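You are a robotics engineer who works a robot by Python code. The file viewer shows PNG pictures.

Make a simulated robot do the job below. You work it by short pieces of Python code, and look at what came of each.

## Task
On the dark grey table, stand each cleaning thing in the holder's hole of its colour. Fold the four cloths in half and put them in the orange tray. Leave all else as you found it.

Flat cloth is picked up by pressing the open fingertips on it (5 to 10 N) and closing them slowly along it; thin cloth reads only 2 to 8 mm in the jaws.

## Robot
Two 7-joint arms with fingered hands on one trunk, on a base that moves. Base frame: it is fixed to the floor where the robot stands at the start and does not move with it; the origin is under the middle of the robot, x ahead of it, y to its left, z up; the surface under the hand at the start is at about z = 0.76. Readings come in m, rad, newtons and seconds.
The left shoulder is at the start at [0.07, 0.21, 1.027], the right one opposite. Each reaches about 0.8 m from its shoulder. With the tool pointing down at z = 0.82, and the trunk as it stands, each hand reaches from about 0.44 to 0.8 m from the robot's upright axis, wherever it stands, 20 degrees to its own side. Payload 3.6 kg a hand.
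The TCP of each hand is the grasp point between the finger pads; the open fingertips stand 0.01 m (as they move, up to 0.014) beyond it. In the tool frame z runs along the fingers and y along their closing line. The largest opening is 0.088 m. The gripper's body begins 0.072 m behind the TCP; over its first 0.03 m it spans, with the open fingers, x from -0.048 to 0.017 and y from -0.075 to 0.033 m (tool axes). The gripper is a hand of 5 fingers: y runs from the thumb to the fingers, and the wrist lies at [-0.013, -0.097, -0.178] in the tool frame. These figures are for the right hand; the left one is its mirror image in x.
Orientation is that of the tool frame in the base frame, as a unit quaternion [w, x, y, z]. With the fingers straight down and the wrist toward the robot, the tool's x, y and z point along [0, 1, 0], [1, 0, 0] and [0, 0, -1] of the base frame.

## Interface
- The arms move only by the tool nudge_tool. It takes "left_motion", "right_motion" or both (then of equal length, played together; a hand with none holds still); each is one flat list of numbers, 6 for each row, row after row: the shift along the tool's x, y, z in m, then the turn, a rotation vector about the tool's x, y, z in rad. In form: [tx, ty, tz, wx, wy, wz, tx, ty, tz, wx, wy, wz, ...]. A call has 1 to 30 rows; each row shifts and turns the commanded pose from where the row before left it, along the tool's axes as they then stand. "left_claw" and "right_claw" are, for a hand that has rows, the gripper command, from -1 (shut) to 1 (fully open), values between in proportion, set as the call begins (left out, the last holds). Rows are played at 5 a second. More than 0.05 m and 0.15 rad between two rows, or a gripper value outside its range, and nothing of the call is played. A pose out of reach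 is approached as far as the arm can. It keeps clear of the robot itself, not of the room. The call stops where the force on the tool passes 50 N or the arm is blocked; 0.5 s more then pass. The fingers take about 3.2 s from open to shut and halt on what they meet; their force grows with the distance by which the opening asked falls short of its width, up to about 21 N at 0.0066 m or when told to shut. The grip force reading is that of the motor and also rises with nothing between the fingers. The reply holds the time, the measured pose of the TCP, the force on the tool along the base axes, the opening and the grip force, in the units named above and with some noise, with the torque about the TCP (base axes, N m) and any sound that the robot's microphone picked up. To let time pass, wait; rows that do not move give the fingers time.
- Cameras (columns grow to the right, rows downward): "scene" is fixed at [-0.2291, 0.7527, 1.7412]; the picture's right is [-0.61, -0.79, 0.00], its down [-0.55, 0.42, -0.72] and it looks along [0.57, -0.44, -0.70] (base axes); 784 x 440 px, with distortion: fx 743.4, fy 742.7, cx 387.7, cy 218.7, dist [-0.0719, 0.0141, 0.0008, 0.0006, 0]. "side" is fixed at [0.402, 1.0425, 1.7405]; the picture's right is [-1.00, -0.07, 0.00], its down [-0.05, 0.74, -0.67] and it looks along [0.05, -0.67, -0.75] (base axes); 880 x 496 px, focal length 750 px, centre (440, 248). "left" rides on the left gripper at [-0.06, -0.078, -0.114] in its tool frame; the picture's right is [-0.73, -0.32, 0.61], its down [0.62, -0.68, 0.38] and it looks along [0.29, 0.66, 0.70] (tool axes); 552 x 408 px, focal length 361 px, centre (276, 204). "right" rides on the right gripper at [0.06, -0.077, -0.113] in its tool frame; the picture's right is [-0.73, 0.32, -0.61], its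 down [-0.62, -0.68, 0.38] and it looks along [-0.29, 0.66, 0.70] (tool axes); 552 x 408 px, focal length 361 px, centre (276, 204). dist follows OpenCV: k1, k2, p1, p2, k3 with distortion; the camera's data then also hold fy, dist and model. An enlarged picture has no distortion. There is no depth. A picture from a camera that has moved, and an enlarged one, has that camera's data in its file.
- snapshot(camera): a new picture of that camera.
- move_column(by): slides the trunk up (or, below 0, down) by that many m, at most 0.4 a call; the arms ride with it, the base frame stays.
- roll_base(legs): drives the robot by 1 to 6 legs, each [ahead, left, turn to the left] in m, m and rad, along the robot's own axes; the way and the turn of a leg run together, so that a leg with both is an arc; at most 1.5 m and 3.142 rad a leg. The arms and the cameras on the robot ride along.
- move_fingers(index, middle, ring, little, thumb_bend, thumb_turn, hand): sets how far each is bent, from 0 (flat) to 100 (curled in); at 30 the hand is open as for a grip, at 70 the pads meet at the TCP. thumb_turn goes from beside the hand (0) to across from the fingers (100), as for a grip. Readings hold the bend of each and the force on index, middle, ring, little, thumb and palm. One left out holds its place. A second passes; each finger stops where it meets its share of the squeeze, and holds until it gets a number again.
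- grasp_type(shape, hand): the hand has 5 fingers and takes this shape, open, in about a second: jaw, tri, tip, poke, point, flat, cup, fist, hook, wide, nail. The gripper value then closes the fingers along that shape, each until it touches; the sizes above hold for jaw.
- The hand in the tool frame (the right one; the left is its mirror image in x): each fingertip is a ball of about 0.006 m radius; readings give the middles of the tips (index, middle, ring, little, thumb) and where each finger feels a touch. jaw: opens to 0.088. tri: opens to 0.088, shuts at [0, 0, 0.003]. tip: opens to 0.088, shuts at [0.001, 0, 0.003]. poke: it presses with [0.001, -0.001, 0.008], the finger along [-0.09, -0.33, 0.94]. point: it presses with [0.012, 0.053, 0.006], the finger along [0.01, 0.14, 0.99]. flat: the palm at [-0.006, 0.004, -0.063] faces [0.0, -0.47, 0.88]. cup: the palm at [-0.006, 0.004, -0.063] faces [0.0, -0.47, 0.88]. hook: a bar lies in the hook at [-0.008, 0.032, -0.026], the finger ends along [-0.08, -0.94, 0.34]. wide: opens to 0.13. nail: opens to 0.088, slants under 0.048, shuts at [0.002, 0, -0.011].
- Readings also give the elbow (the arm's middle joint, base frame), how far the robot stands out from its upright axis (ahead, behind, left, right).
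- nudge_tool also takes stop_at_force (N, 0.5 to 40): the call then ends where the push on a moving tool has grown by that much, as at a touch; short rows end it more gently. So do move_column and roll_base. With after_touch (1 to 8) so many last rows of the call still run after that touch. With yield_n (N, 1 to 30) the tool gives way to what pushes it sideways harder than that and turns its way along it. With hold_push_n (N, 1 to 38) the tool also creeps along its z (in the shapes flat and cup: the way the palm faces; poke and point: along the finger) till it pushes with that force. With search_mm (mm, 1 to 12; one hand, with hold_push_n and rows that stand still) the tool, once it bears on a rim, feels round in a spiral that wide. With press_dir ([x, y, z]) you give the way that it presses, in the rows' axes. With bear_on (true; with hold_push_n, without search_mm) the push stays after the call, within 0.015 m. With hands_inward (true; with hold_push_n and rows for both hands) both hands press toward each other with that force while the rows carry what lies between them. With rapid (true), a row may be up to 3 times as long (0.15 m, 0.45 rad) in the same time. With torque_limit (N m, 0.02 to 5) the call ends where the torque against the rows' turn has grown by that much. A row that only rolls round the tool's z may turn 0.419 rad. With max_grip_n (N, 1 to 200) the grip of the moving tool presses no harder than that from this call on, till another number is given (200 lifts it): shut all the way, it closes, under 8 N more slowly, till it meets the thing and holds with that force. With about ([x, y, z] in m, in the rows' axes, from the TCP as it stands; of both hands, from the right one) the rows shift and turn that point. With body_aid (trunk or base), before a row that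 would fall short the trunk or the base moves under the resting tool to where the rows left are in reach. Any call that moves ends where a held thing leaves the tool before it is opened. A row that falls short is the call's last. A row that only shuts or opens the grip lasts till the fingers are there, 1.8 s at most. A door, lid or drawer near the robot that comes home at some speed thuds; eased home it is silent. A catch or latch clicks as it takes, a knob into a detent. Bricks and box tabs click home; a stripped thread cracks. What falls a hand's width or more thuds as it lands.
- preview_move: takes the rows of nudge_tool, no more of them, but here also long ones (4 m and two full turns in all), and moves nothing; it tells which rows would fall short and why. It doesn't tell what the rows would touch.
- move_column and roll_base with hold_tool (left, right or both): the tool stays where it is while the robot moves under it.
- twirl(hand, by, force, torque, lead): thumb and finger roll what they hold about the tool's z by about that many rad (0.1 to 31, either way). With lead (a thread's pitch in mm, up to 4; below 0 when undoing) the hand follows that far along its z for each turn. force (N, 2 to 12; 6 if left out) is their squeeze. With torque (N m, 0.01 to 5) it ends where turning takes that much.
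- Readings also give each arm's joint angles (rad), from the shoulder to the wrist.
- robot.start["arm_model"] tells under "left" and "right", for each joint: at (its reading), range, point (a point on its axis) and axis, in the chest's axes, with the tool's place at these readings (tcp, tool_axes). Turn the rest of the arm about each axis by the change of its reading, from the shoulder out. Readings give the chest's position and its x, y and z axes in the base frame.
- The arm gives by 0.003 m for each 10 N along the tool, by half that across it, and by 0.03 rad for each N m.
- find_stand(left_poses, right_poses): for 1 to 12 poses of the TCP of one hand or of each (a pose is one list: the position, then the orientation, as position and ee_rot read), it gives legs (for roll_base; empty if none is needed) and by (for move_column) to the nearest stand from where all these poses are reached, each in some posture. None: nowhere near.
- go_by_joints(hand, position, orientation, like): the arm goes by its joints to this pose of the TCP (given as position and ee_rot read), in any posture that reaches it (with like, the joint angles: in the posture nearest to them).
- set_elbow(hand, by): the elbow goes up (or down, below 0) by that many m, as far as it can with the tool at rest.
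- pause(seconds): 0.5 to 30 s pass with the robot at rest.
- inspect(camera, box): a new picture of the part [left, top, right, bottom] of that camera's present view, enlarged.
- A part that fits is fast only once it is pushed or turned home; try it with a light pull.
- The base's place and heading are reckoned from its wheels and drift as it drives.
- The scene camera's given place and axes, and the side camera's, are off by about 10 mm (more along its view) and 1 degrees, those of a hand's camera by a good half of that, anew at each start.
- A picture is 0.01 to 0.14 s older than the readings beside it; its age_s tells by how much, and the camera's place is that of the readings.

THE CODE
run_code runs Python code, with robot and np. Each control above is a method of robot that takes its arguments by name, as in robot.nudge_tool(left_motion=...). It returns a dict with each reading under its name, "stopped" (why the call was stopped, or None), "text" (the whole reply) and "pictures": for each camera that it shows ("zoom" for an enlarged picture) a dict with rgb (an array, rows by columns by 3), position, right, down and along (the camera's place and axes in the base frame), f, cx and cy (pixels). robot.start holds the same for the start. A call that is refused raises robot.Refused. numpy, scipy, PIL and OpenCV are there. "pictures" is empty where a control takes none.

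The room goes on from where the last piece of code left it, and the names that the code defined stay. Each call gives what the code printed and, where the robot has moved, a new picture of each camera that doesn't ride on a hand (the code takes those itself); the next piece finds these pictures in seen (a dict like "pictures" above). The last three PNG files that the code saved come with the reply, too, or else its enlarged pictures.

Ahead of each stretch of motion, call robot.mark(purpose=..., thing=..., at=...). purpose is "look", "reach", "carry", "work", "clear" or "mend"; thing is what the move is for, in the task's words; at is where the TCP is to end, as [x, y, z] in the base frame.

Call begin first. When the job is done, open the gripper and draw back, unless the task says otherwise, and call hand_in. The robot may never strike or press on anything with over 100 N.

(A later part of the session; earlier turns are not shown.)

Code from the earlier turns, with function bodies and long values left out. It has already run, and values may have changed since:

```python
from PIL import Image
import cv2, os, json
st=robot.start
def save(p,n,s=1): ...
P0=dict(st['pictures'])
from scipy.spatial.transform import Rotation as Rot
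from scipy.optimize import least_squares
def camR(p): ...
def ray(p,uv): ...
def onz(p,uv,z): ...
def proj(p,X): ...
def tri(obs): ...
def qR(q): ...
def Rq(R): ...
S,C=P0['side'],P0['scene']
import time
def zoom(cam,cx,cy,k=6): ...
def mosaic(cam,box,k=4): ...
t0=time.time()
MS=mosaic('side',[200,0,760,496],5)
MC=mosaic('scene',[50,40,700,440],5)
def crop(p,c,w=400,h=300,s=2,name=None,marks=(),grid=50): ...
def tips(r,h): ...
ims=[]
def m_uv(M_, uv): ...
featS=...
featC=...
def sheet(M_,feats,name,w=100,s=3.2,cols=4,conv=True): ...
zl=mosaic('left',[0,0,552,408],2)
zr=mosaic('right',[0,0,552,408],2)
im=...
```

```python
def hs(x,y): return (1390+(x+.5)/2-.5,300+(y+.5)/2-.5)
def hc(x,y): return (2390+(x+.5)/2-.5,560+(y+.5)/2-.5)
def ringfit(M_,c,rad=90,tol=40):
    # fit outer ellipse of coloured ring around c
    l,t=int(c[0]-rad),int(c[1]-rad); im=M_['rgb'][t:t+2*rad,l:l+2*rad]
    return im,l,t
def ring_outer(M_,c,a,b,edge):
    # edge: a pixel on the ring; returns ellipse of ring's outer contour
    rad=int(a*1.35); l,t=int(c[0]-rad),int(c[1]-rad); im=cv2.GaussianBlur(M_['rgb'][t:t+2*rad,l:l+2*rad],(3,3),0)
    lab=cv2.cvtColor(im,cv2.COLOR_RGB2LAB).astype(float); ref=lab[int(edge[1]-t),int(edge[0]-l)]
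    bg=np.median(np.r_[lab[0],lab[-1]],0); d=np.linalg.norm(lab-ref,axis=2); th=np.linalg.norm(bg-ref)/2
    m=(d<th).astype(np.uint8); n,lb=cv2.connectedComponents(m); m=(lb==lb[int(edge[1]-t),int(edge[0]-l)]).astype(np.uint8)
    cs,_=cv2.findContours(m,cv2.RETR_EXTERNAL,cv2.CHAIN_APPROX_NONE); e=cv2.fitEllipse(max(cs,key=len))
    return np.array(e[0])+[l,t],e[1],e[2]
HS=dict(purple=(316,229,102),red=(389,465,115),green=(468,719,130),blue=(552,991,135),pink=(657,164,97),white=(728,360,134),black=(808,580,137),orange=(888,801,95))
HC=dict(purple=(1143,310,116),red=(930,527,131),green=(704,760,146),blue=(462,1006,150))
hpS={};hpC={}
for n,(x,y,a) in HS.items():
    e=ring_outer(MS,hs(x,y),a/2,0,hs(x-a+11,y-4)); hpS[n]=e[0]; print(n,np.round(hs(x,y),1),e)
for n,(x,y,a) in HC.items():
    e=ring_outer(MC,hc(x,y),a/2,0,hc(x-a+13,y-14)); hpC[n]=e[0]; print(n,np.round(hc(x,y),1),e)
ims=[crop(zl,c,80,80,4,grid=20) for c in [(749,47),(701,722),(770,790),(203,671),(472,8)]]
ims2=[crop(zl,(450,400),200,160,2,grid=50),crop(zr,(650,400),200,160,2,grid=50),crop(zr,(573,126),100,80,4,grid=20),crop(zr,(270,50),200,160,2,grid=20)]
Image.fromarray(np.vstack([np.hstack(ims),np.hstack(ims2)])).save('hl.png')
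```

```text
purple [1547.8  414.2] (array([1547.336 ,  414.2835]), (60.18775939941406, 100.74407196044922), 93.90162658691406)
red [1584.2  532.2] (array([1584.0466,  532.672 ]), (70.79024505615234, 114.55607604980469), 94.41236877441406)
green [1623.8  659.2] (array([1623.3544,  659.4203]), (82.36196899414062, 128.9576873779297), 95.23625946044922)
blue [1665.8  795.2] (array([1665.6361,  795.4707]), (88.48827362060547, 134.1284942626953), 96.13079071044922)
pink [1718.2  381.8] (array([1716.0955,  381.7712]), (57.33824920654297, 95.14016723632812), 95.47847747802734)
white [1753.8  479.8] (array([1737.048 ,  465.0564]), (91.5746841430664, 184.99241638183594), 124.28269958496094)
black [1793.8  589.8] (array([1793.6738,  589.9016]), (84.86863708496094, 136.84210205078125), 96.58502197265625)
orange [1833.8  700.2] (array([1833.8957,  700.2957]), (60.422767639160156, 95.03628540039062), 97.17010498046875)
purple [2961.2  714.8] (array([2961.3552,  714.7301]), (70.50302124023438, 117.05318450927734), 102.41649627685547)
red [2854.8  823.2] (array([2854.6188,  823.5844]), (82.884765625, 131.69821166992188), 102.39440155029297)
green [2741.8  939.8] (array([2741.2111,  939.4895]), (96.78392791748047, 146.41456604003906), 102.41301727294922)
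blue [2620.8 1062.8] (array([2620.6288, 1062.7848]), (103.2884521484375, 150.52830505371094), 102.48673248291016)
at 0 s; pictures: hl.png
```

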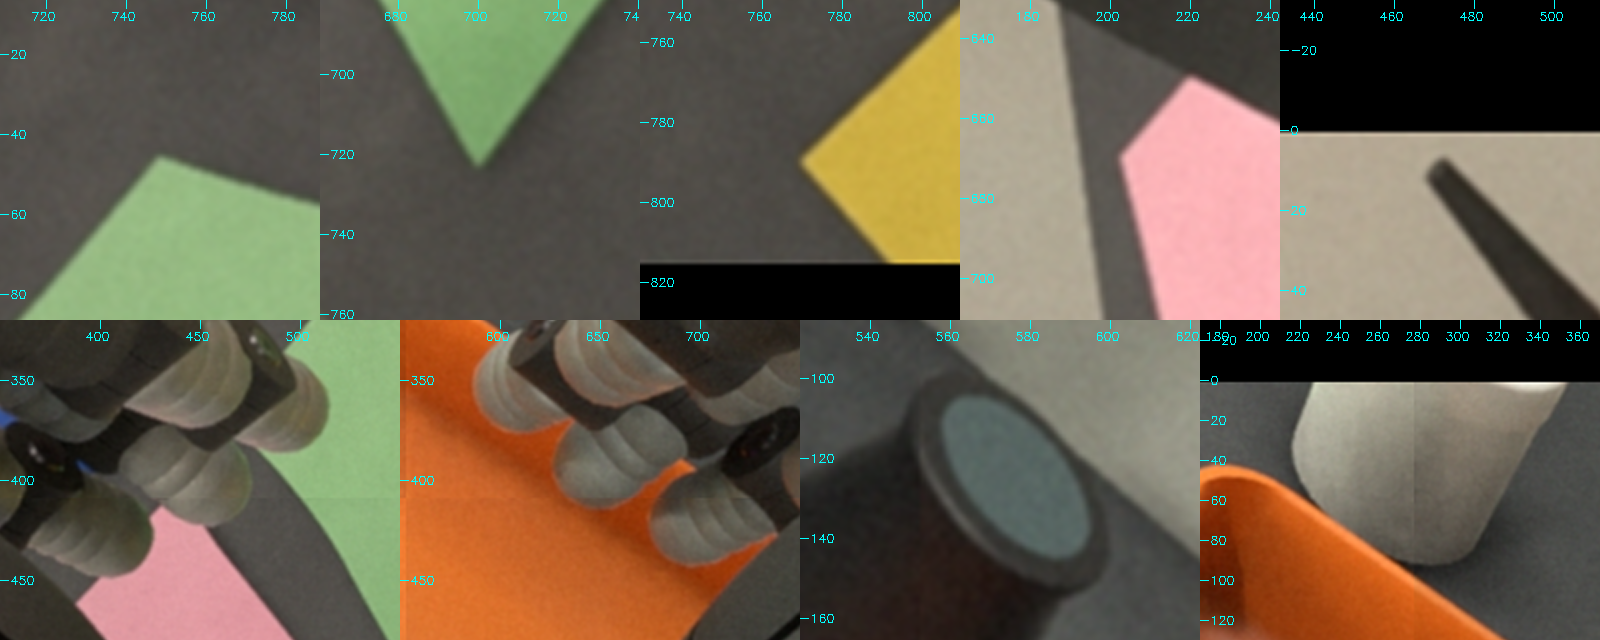

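```python
hpS['white']=np.array(hs(728,360.5)); hpS['pink']=np.array(hs(656,164))
oS=dict(blue=(285,368),red=(298,265),pink=(266,243),white=(323,205),black=(304,157),purple=(498,156),orange=(500,178),green=(575,200))
oC=dict(blue=(211,250),red=(301,198),pink=(310,174),white=(375,176),black=(408,137),purple=(539,228),orange=(517,243),green=(574,280))
def sheet2(M_,feats,name,w=200,h=340,s=2,cols=4):
    ims=[]
    for n,uv in feats.items():
        c=m_uv(M_,uv); im=crop(M_,c,w,h,s,grid=20); ims.append(im); print(n,int(c[0]-w/2),int(c[1]-h/2))
    Image.fromarray(np.vstack([np.hstack(ims[i:i+cols]) for i in range(0,len(ims),cols)])).save(name)
sheet2(MS,oS,'os.png');sheet2(MC,oC,'oc.png')
```

```text
blue 327 1672
red 392 1157
pink 232 1047
white 517 857
black 422 617
purple 1392 612
orange 1402 722
green 1777 832
blue 702 882
red 1156 621
pink 1201 501
white 1526 511
black 1692 316
purple 2348 772
orange 2238 847
green 2526 1033
at 0 s; pictures: os.png, oc.png
```

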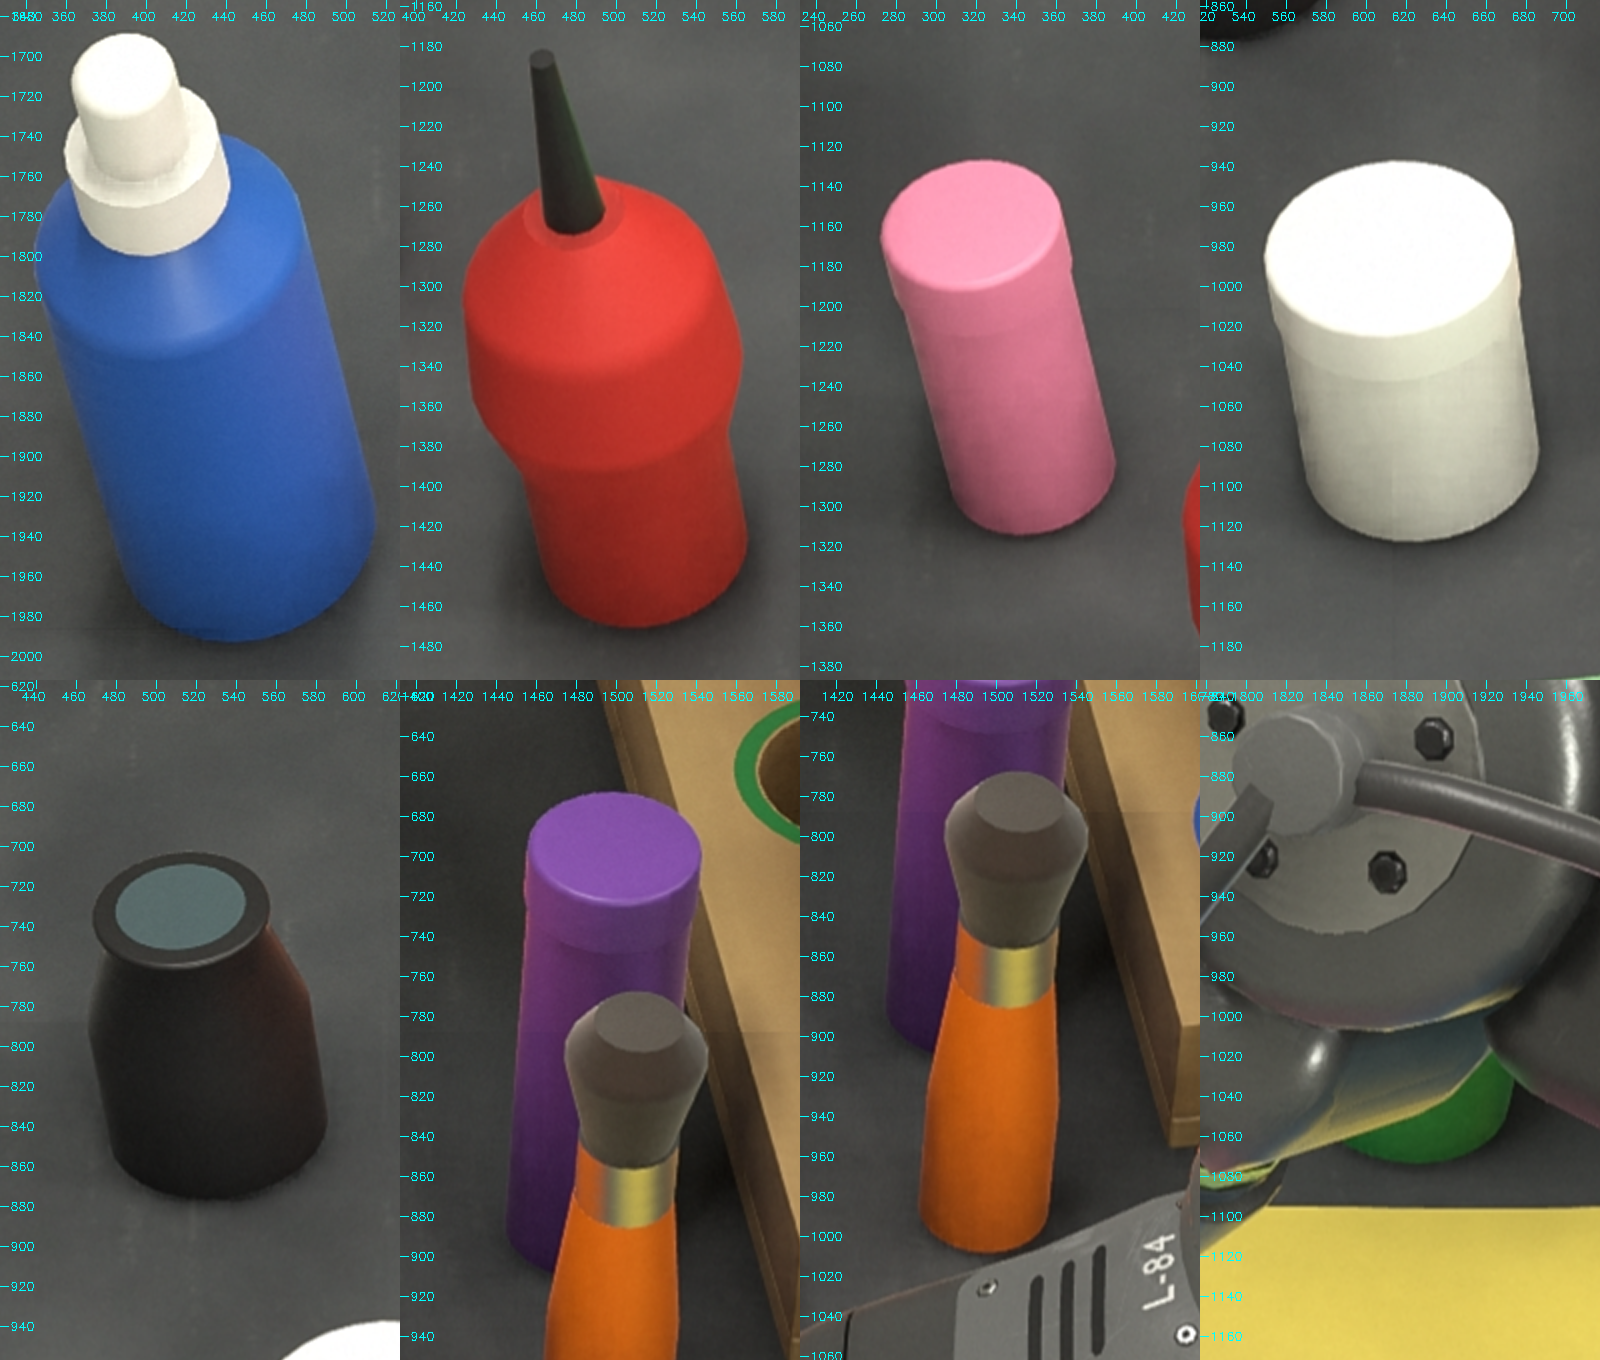

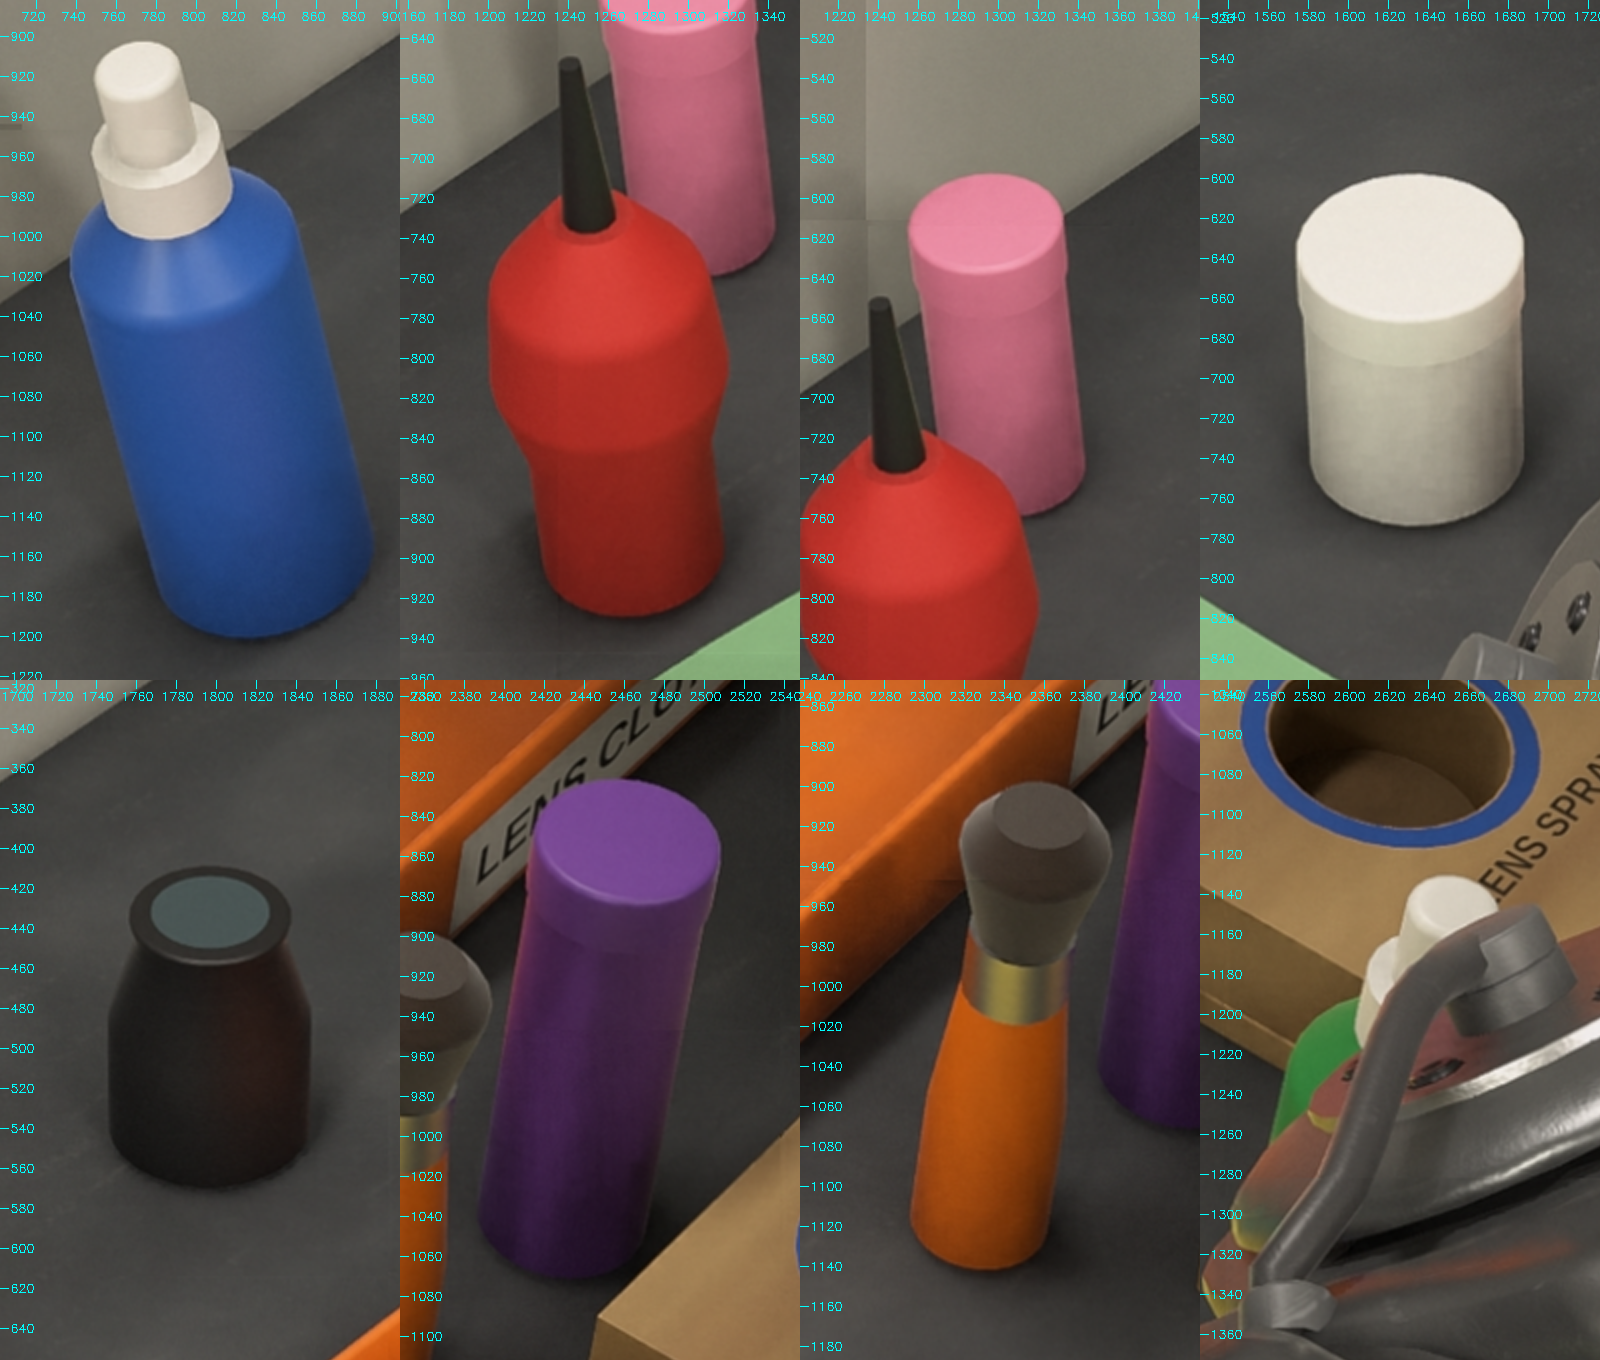

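```python
# observation store: (camname, picture dict, feature, uv, sigma px)
OBS=[]
def addo(cam,p,n,uv,s): OBS.append((cam,{k:p[k] for k in ('position','right','down','along','f','cx','cy')},n,np.array(uv,float),s))
fS=dict(g1=(617.5,1204),g2=(622.8,1801.3),g3=(1437.2,1739),p1=(638.4,1873.4),p2=(1465,1805.6),b1=(1564.7,1775.3),t1=(260.3,386.3),h1=(1438.1,350.6),h2=(1592.5,894.7),b2=(2360,1712.2),y1=(1536.6,1710.3),y2=(2321.2,1646.6))
fC=dict(g1=(1522.8,807.2),g2=(1019.7,1165.6),g3=(1526.6,1576.3),p1=(971.6,1215),p2=(1480,1634),b1=(1571.3,1677.2),t1=(2040,132.2),h1=(2935.3,609.4),h2=(2446.6,1089.4),g4=(2028.1,1135),y0=(2115,1174),p3=(344.4,1666.6))
for n,uv in fS.items(): addo('side',MS,n,uv,1.)
for n,uv in fC.items(): addo('scene',MC,n,uv,1.)
for n,uv in hpS.items(): addo('side',MS,'H'+n,uv,.7)
for n,uv in hpC.items(): addo('scene',MC,'H'+n,uv,.7)
tS=dict(blue=(327,1672,124,74),red=(392,1157,142,59),pink=(232,1047,171,225),white=(517,857,189,248),black=(422,617,180,226),purple=(1392,612,214,168),orange=(1402,722,218,122))
tC=dict(blue=(702,882,138,71),red=(1156,621,170,64),pink=(1201,501,185,223),white=(1526,511,209,247),black=(1692,316,210,232),purple=(2348,772,226,162),orange=(2238,847,240,136))
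for n,(l,t,x,y) in tS.items(): addo('side',MS,'T'+n,(l+x/2-.25,t+y/2-.25),1.)
for n,(l,t,x,y) in tC.items(): addo('scene',MC,'T'+n,(l+x/2-.25,t+y/2-.25),1.)
for n,uv in dict(g1=(748.5,45.3),g3=(700,723),y1=(769.5,789.7),p3=(202.3,669.7),Tred=(470,9.5)).items(): addo('left',zl,n,uv,1.)
addo('right',zr,'Tblack',(576.3,124.5),1.)
TIPO=[] # cam,pic,tip world,tool z,uv,sigma
def addt(cam,p,r,h,i,uv,s): TIPO.append((cam,{k:p[k] for k in ('position','right','down','along','f','cx','cy')},tips(r,h)[i],qR(r[h+'_ee_rot']),i,np.array(uv,float),s))
addt('side',MS,st,'left',4,(1651,1283),4);addt('side',MS,st,'right',4,(1375.5,530.5),4);addt('side',MS,st,'right',0,(1096,526.5),4)
for i,uv in {4:(2436.5,634),0:(2227.7,497.6),1:(2258,485),2:(2286,462.3)}.items(): addt('scene',MC,st,'right',i,uv,4)
for i,uv in {1:(1522,1075),2:(1481,1089)}.items(): addt('scene',MC,st,'left',i,uv,4)
for i,uv in enumerate([(491,362),(452,399),(402,424)]): addt('left',zl,st,'left',i,uv,4)
for i,uv in enumerate([(611,352),(651,390),(700,418)]): addt('right',zr,st,'right',i,uv,4)
CAMS=['side','scene','left','right']; CAL={c:np.zeros(6) for c in CAMS}
def corr(p,cam,x=None):
    x=CAL[cam] if x is None else x
    R=camR(p); U,_,Vt=np.linalg.svd(R); R=U@Vt
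    R2=R@Rot.from_rotvec(x[3:]).as_matrix(); q=dict(p); q['position']=np.asarray(p['position'])+R@x[:3]; q['right'],q['down'],q['along']=R2.T; return q
def bundle(zc0=None,verbose=True,extra=None):
    names=sorted({o[2] for o in OBS}); X0=[]
    for n in names:
        ob=[(corr(o[1],o[0]),o[3]) for o in OBS if o[2]==n]
        X0.append(tri(ob)[0] if len(ob)>1 else onz(ob[0][0],ob[0][1],.79 if n[0]=='H' else .76))
    def res(v):
        cal={c:v[6*i:6*i+6] for i,c in enumerate(CAMS)}; zc,zh,dz,dy=v[24:28]; X=dict(zip(names,v[28:].reshape(-1,3))); out=[]
        for c in CAMS:
            s=[.006,.006,.01,.01,.01,.01] if c in('side','scene') else [.0035,.0035,.005,.006,.006,.006]
            out+=list(cal[c]/s)
        for c,p,n,uv,s in OBS: out+=list((proj(corr(p,c,cal[c]),X[n])-uv)/s)
        for c,p,T,R,i,uv,s in TIPO: out+=list((proj(corr(p,c,cal[c]),T+R@[0,dy*(1 if i<4 else -1),dz])-uv)/s)
        for n in names:
            if n[0] in 'gpby': out.append((X[n][2]-zc)/.0007)
            if n[0] in 'Hh': out.append((X[n][2]-zh)/.0003)
        out+=[(zc-.762)/.005 if zc0 is None else (zc-zc0)/.0007,dz/.006,dy/.003]
        if extra: out+=list(extra(X))
        return np.array(out)
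    v0=np.r_[np.concatenate([CAL[c] for c in CAMS]),.76,.79,0,0,np.ravel(X0)]
    s=least_squares(res,v0,x_scale=.01,loss='soft_l1'); v=s.x
    for i,c in enumerate(CAMS): CAL[c]=v[6*i:6*i+6].copy()
    X=dict(zip(names,v[28:].reshape(-1,3)))
    cov=np.linalg.inv(s.jac.T@s.jac); sd=np.sqrt(np.diag(cov))
    if verbose:
        print('cost',s.cost,'zc,zh,dz,dy',v[24:28],sd[24:28]); print(CAL)
        for i,n in enumerate(names): print(n,X[n],sd[28+3*i:31+3*i],[(o[0][:2],np.round(proj(corr(o[1],o[0]),X[n])-o[3],1).tolist()) for o in OBS if o[2]==n])
        print([(c[:2],np.round(proj(corr(p,c),T+R@[0,v[27]*(1 if i<4 else -1),v[26]])-uv,1).tolist()) for c,p,T,R,i,uv,s_ in TIPO])
    return X,v[24:28]
X,par=bundle()
```

```text
cost 11.774657588964352 zc,zh,dz,dy [ 0.7678  0.7981 -0.0049 -0.    ] [0.0031 0.0032 0.0028 0.0005]
{'side': array([-0.0006, -0.0005, -0.0025, -0.0063,  0.0016, -0.0062]), 'scene': array([ 0.0033, -0.0042,  0.014 , -0.0028, -0.0224, -0.0004]), 'left': array([ 0.0006,  0.0005,  0.    , -0.0011,  0.013 , -0.0109]), 'right': array([-0.0017,  0.0035,  0.0047, -0.0035,  0.0015,  0.0025])}
Hblack [ 0.2473 -0.1522  0.7981] [0.0011 0.0019 0.0032] [('si', [0.0, 0.0])]
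Hblue [ 0.2993 -0.0259  0.7981] [0.0009 0.0014 0.0032] [('si', [0.0, -0.0]), ('sc', [-0.0, -0.0])]
Hgreen [ 0.315  -0.104   0.7981] [0.0009 0.0016 0.0032] [('si', [-0.0, -0.0]), ('sc', [0.0, 0.0])]
Horange [ 0.234  -0.0859  0.7981] [0.001  0.0017 0.0032] [('si', [0.0, 0.0])]
Hpink [ 0.2747 -0.289   0.7981] [0.0013 0.0023 0.0032] [('si', [0.0, -0.0])]
Hpurple [ 0.3463 -0.2605  0.7982] [0.0012 0.0021 0.0032] [('si', [-0.1, -0.1]), ('sc', [0.0, 0.1])]
Hred [ 0.3306 -0.1822  0.7982] [0.001  0.0019 0.0032] [('si', [-0.1, -0.1]), ('sc', [0.0, 0.1])]
Hwhite [ 0.2613 -0.2224  0.7981] [0.0012 0.0021 0.0032] [('si', [0.0, 0.0])]
Tblack [ 0.7298 -0.0018  0.8223] [0.0017 0.0014 0.0032] [('si', [0.2, 0.3]), ('sc', [-0.1, -0.3]), ('ri', [0.2, 0.1])]
Tblue [0.6621 0.476  0.8866] [0.0016 0.0012 0.003 ] [('si', [-0.0, -0.0]), ('sc', [-0.0, 0.0])]
Torange [0.3608 0.0494 0.8667] [0.0007 0.0012 0.0031] [('si', [0.0, 0.1]), ('sc', [0.0, -0.1])]
Tpink [0.7495 0.2249 0.8302] [0.0017 0.0011 0.0032] [('si', [-0.0, -0.1]), ('sc', [-0.0, 0.1])]
Tpurple [ 0.3656 -0.0044  0.8604] [0.0008 0.0014 0.0031] [('si', [0.1, 0.3]), ('sc', [0.1, -0.3])]
Tred [0.6804 0.2844 0.8877] [0.0015 0.0008 0.003 ] [('si', [0.2, 0.1]), ('sc', [-0.3, -0.1]), ('le', [0.3, -0.1])]
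Twhite [0.6703 0.1246 0.8203] [0.0015 0.0011 0.0032] [('si', [-0.0, -0.1]), ('sc', [-0.0, 0.1])]
b1 [0.3318 0.3947 0.768 ] [0.0009 0.0009 0.0031] [('si', [-0.2, 0.1]), ('sc', [0.1, 0.1])]
b2 [0.0836 0.3524 0.7678] [0.0016 0.0014 0.0031] [('si', [0.0, 0.0])]
g1 [0.6639 0.1818 0.7677] [0.0015 0.001  0.0031] [('si', [0.1, -0.1]), ('sc', [-0.1, 0.1]), ('le', [-0.1, -0.2])]
g2 [0.6194 0.426  0.7684] [0.0015 0.0012 0.0031] [('si', [-0.3, 0.2]), ('sc', [0.5, 0.2])]
g3 [0.3712 0.3839 0.7676] [0.0009 0.0008 0.0031] [('si', [0.3, 0.2]), ('sc', [0.1, -0.3]), ('le', [-0.2, -0.1])]
g4 [0.4176 0.1382 0.7678] [0.001  0.001  0.0031] [('sc', [-0.0, 0.0])]
h1 [ 0.3931 -0.3017  0.7981] [0.0013 0.0023 0.0032] [('si', [0.1, 0.3]), ('sc', [0.0, -0.3])]
h2 [0.3266 0.0304 0.7981] [0.0008 0.0013 0.0032] [('si', [-0.0, -0.4]), ('sc', [-0.2, 0.3])]
p1 [0.6103 0.4504 0.7677] [0.0014 0.0012 0.0031] [('si', [0.0, -0.3]), ('sc', [-0.3, 0.2])]
p2 [0.3621 0.4079 0.7678] [0.0009 0.0009 0.0031] [('si', [0.1, 0.3]), ('sc', [0.1, -0.3])]
p3 [0.5654 0.6948 0.7679] [0.0018 0.002  0.0031] [('sc', [-0.1, -0.2]), ('le', [0.4, 0.5])]
t1 [ 0.9027 -0.2823  0.7652] [0.0027 0.0028 0.0036] [('si', [-0.0, -0.1]), ('sc', [-0.0, 0.1])]
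y0 [0.3855 0.1261 0.7678] [0.0009 0.001  0.0031] [('sc', [-0.0, 0.0])]
y1 [0.3407 0.3709 0.7677] [0.0009 0.0008 0.0031] [('si', [-0.1, -0.1]), ('le', [-0.0, 0.1])]
y2 [0.0926 0.328  0.7678] [0.0016 0.0014 0.0031] [('si', [0.0, 0.0])]
[('si', [-0.4, -5.3]), ('si', [-0.8, -1.2]), ('si', [-2.0, -1.0]), ('sc', [2.0, 1.0]), ('sc', [0.5, 0.7]), ('sc', [-1.7, 0.8]), ('sc', [0.5, 0.6]), ('sc', [-0.8, -0.2]), ('sc', [1.0, 1.1]), ('le', [-1.1, -0.7]), ('le', [-1.2, -2.2]), ('le', [2.3, 3.7]), ('ri', [1.1, -0.6]), ('ri', [-2.2, -1.2]), ('ri', [-1.2, 2.0])]
at 0 s; pictures: none, as the robot has not moved
```

```python
cS,cC=corr(MS,'side'),corr(MC,'scene')
def mpp(p,X): return (camR(p).T@(np.asarray(X)-p['position']))[2]/p['f']
def circ(c,r,n=60): return [np.array(c)+[r*np.cos(a),r*np.sin(a),0] for a in np.linspace(0,2*np.pi,n)]
def pxw(p,c,r):
    u=np.array([proj(p,x) for x in circ(c,r,120)]); return np.ptp(u[:,0])
inner=dict(purple=159,red=183,green=210,blue=218,pink=147,white=222,black=230,orange=141)
for n,w in inner.items(): print(n,'hole d',round(.04*w/2/pxw(cS,X['H'+n],.02),4))
ZT=0.765
T={n:X['T'+n] for n in tS}
def dia(n,z,w): return round(.04*w/2/pxw(cS,[T[n][0],T[n][1],z],.02),4)
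print('blue',dia('blue',.84,268),'red bulb',dia('red',.83,255),'red foot',dia('red',.77,205),'pink cap',dia('pink',.83,181),'white cap',dia('white',.82,249),'black',dia('black',.77,218),dia('black',.82,177),'purple',dia('purple',.86,174),'orange',dia('orange',.77,130),dia('orange',.86,143),dia('orange',.83,97))
prof=dict(blue=[(0,.019),(.085,.019),(.095,.011),(.108,.011),(.122,.0075)],red=[(0,.0162),(.032,.0162),(.048,.02),(.068,.02),(.085,.0075),(.123,.002)],pink=[(0,.0135),(.052,.0135),(.065,.0143)],white=[(0,.02),(.043,.02),(.055,.0208)],black=[(0,.02),(.03,.02),(.05,.014),(.057,.016)],purple=[(0,.0145),(.083,.0145),(.095,.015)],orange=[(0,.0115),(.035,.0115),(.06,.0085),(.075,.0085),(.093,.012),(.102,.007)])
def overlay(p,c,w,h,s,curves,col=(0,255,255)):
    im=crop(p,c,w,h,s,grid=0); l=int(c[0]-w/2);t=int(c[1]-h/2)
    for cu in curves:
        u=np.array([proj(p,x) for x in cu]); u=((u-[l,t]+.5)*s-.5)
        cv2.polylines(im,[np.round(u*8).astype(np.int32)],False,col,1,cv2.LINE_AA,3)
    return im
rows=[]
for p in (cS,cC):
    rows.append(np.hstack([overlay(p,proj(p,[T[n][0],T[n][1],(T[n][2]+ZT)/2]),170,340,1.6,[circ([T[n][0],T[n][1],ZT+z],r) for z,r in prof[n]]) for n in prof]))
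Image.fromarray(np.vstack(rows)).save('ov.png')
crop(MS,(1060,740),760,780,1.4,'ts.png'); crop(MC,(2220,720),1060,820,1.3,'tc.png')
```

```text
purple hole d 0.0332
red hole d 0.0369
green hole d 0.0408
blue hole d 0.0409
pink hole d 0.0309
white hole d 0.0453
black hole d 0.0455
orange hole d 0.0271
blue 0.0376 red bulb 0.0404 red foot 0.0337 pink cap 0.0295 white cap 0.0432 black 0.0414 0.0327 purple 0.0313 orange 0.024 0.0251 0.0173
at 0 s; pictures: ov.png, ts.png, tc.png
```

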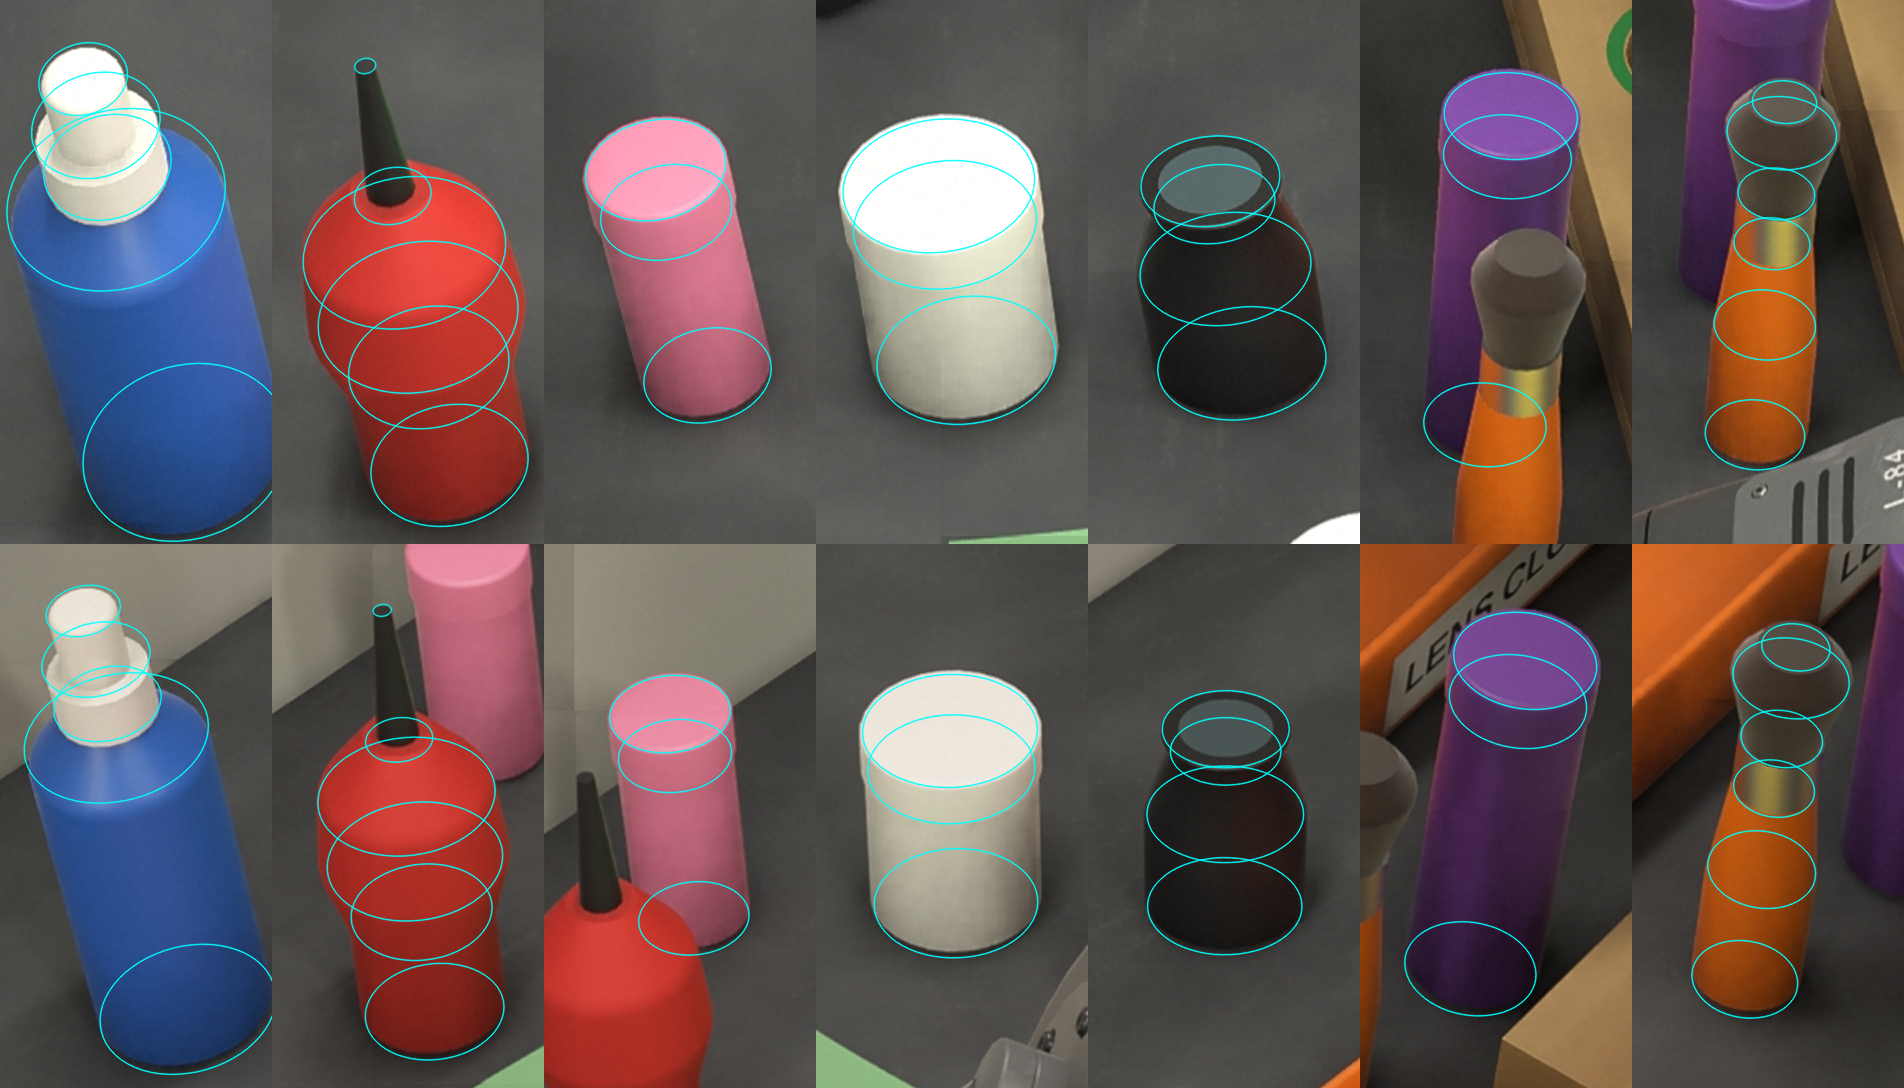

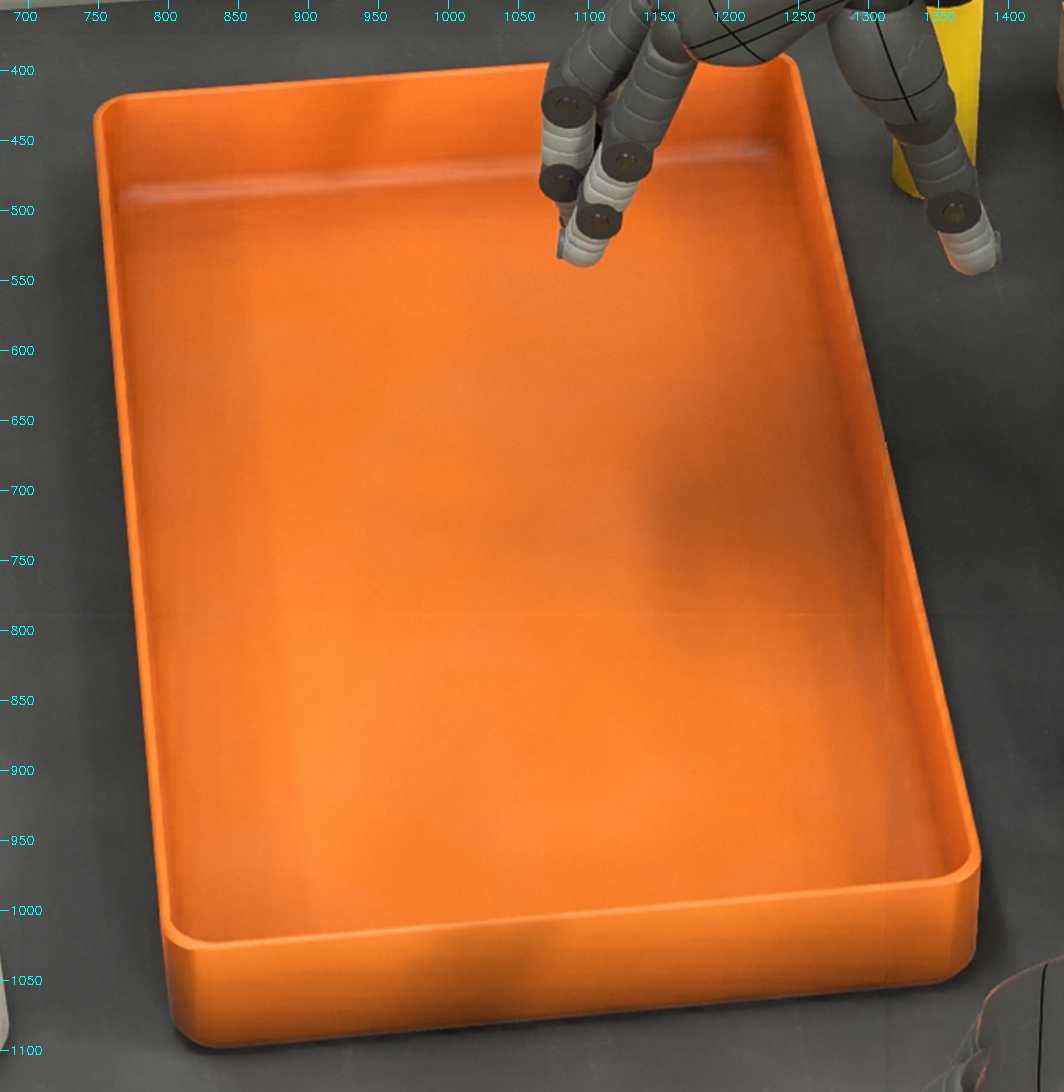

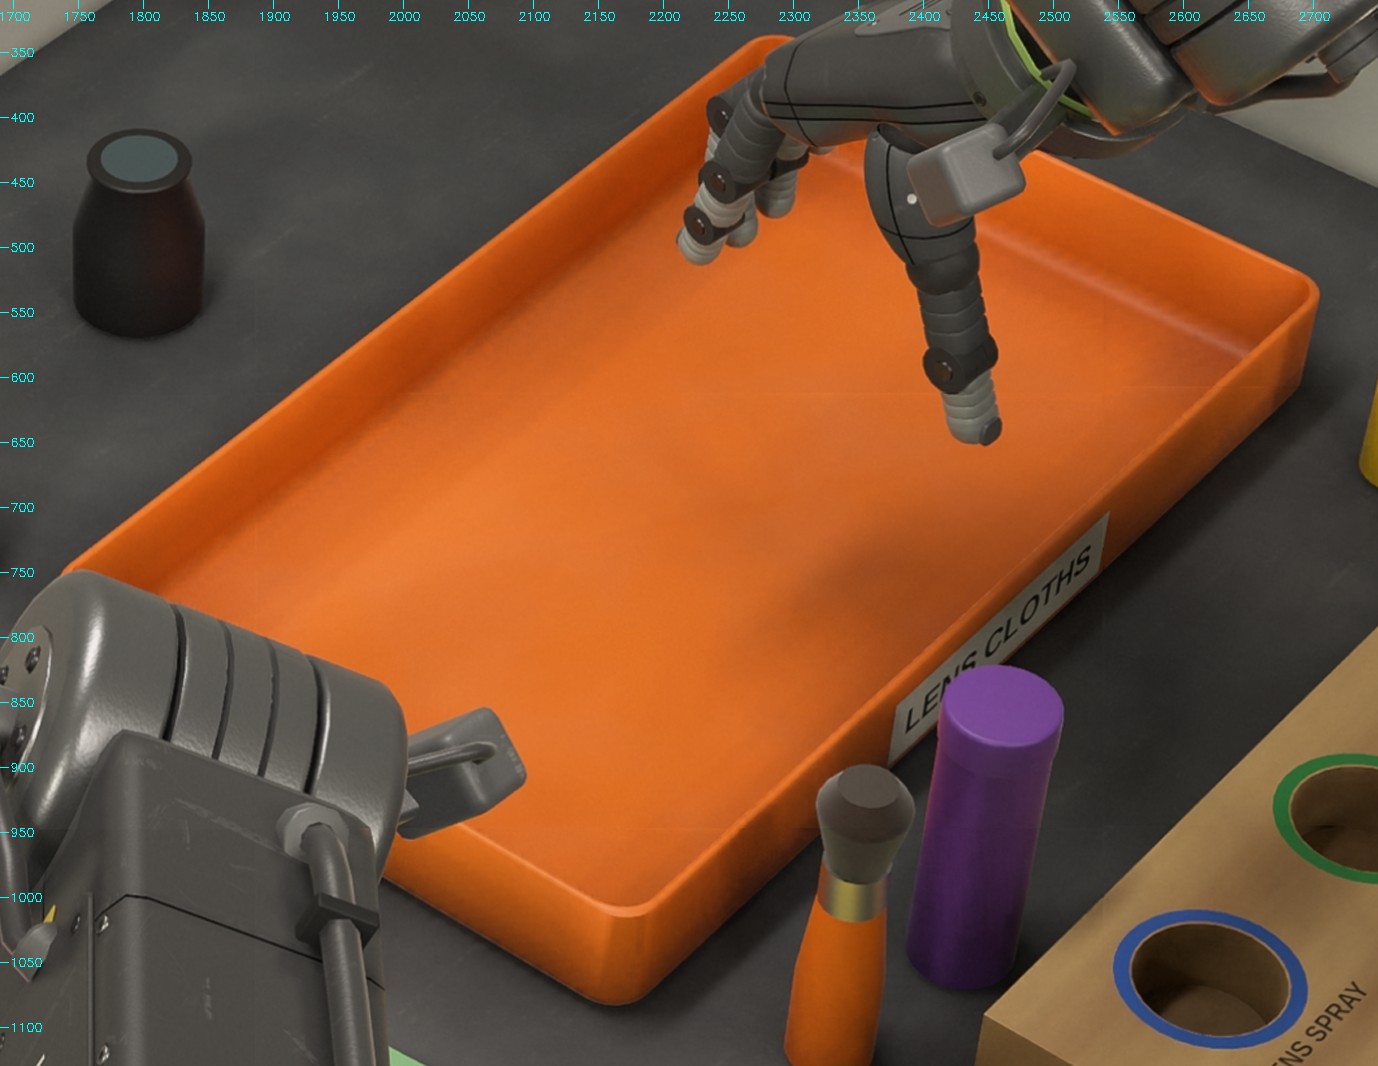

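```python
ZT=0.7668
ts=lambda x,y:(680+x/1.4,350+y/1.4); tc=lambda x,y:(1690+x/1.3,310+y/1.3)
print(tri([(cS,ts(792,48)),(cC,tc(1330,280))]),tri([(cS,ts(985,880)),(cC,tc(630,926))]))
zt=tri([(cS,ts(985,880)),(cC,tc(630,926))])[0][2]
TR=[onz(cS,ts(*u),zt) for u in [(93,97),(792,48),(985,880),(164,955)]];print(np.array(TR),[np.linalg.norm(TR[i]-TR[i-1]) for i in range(4)])
# green
gb=onz(cS,(1777+(1415-1200)/2,832+(1162-680)/2),ZT); print('green front foot',gb)
for h in(.11,.12,.125): print(onz(cC,(2526+251/2,1033+223/2),ZT+h))
print('yellow foot front',onz(cC,hc(762,261),ZT), 'top', [onz(cC,m_uv(MC,(610.5,135.5)),ZT+h) for h in(.09,.1,.11)])
cs0=corr(S,'side');cc0=corr(C,'scene')
for uv in[(252,77),(566,56),(745,495),(225,495)]: print(onz(cs0,uv,ZT))
print(onz(cc0,(70,330),ZT))
print('holder',onz(cS,hs(830,51),.798))
def rows_between(p0,R0,p1,R1,n):
    rv=Rot.from_matrix(R0.T@R1).as_rotvec(); out=[];p,R=p0,R0
    for i in range(1,n+1):
        pn=p0+(p1-p0)*i/n; Rn=R0@Rot.from_rotvec(rv*i/n).as_matrix()
        out+=list(R.T@(pn-p))+list(Rot.from_matrix(R.T@Rn).as_rotvec()); p,R=pn,Rn
    return [float(x) for x in out]
Rd=np.array([[0,1,0],[1,0,0],[0,0,-1.]])
def RZ(yaw,pitch=0,roll=0): # yaw deg about z; pitch>0: fingers lean forward
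    return Rot.from_euler('z',yaw,degrees=True).as_matrix()@Rot.from_euler('y',-pitch,degrees=True).as_matrix()@Rot.from_euler('x',roll,degrees=True).as_matrix()@Rd
r=robot.preview_move(right_motion=rows_between(np.array(st['right_position']),qR(st['right_ee_rot']),np.array([.234,-.086,.86]),RZ(60),8)); print(r)
save(zoom('side',720,330,1.6),'a.png'); save(zoom('scene',640,330,2),'b.png')
```

```text
(array([ 0.473 , -0.2606,  0.8076]), [array([-0.7, -3.4]), array([-1.2,  3.4])]) (array([0.4013, 0.0882, 0.8062]), [array([-0.1, -0.4]), array([-0.1,  0.4])])
[[ 0.6766 -0.2199  0.8062]
 [ 0.4726 -0.2603  0.8062]
 [ 0.4013  0.0884  0.8062]
 [ 0.6051  0.1309  0.8062]] [np.float64(0.3580194469251711), np.float64(0.2079467546413305), np.float64(0.3559193053401315), np.float64(0.20819475106843285)]
green front foot [0.2184 0.0829 0.7668]
[0.2259 0.0566 0.8768]
[0.2207 0.0646 0.8868]
[0.2181 0.0686 0.8918]
yellow foot front [ 0.4203 -0.2467  0.7668] top [array([ 0.4349, -0.2616,  0.8568]), array([ 0.4274, -0.2502,  0.8668]), array([ 0.4199, -0.2388,  0.8768])]
[ 0.901  -0.2795  0.7668]
[ 0.2178 -0.4126  0.7668]
[0.0173 0.5951 0.7668]
[0.7152 0.6466 0.7668]
[0.6955 0.7335 0.7668]
holder [ 0.2366 -0.3329  0.798 ]
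{'stopped': None, 'text': 'right hand would fall short: row 4, 5, 6, 7, 8 (row 4: joint 4 at its end (1 is at the shoulder); short by 0.02 m and 0.087 rad; the last pose is in reach with the trunk moved by -0.2 m; with body_aid the robot looks for a place from which the rows are in reach)\nright fingertips at the last pose, as now bent (base frame): [[0.253, -0.042, 0.858], [0.266, -0.048, 0.857], [0.278, -0.055, 0.86], [0.288, -0.063, 0.876], [0.208, -0.13, 0.859]]', 'right hand would fall short': 'row 4, 5, 6, 7, 8 (row 4: joint 4 at its end (1 is at the shoulder); short by 0.02 m and 0.087 rad; the last pose is in reach with the trunk moved by -0.2 m; with body_aid the robot looks for a place from which the rows are in reach)', 'right fingertips at the last pose, as now bent (base frame)': [[0.253, -0.042, 0.858], [0.266, -0.048, 0.857], [0.278, -0.055, 0.86], [0.288, -0.063, 0.876], [0.208, -0.13, 0.859]], 'pictures': {}}
at 0 s; pictures: scene, side, a.png, b.png
```

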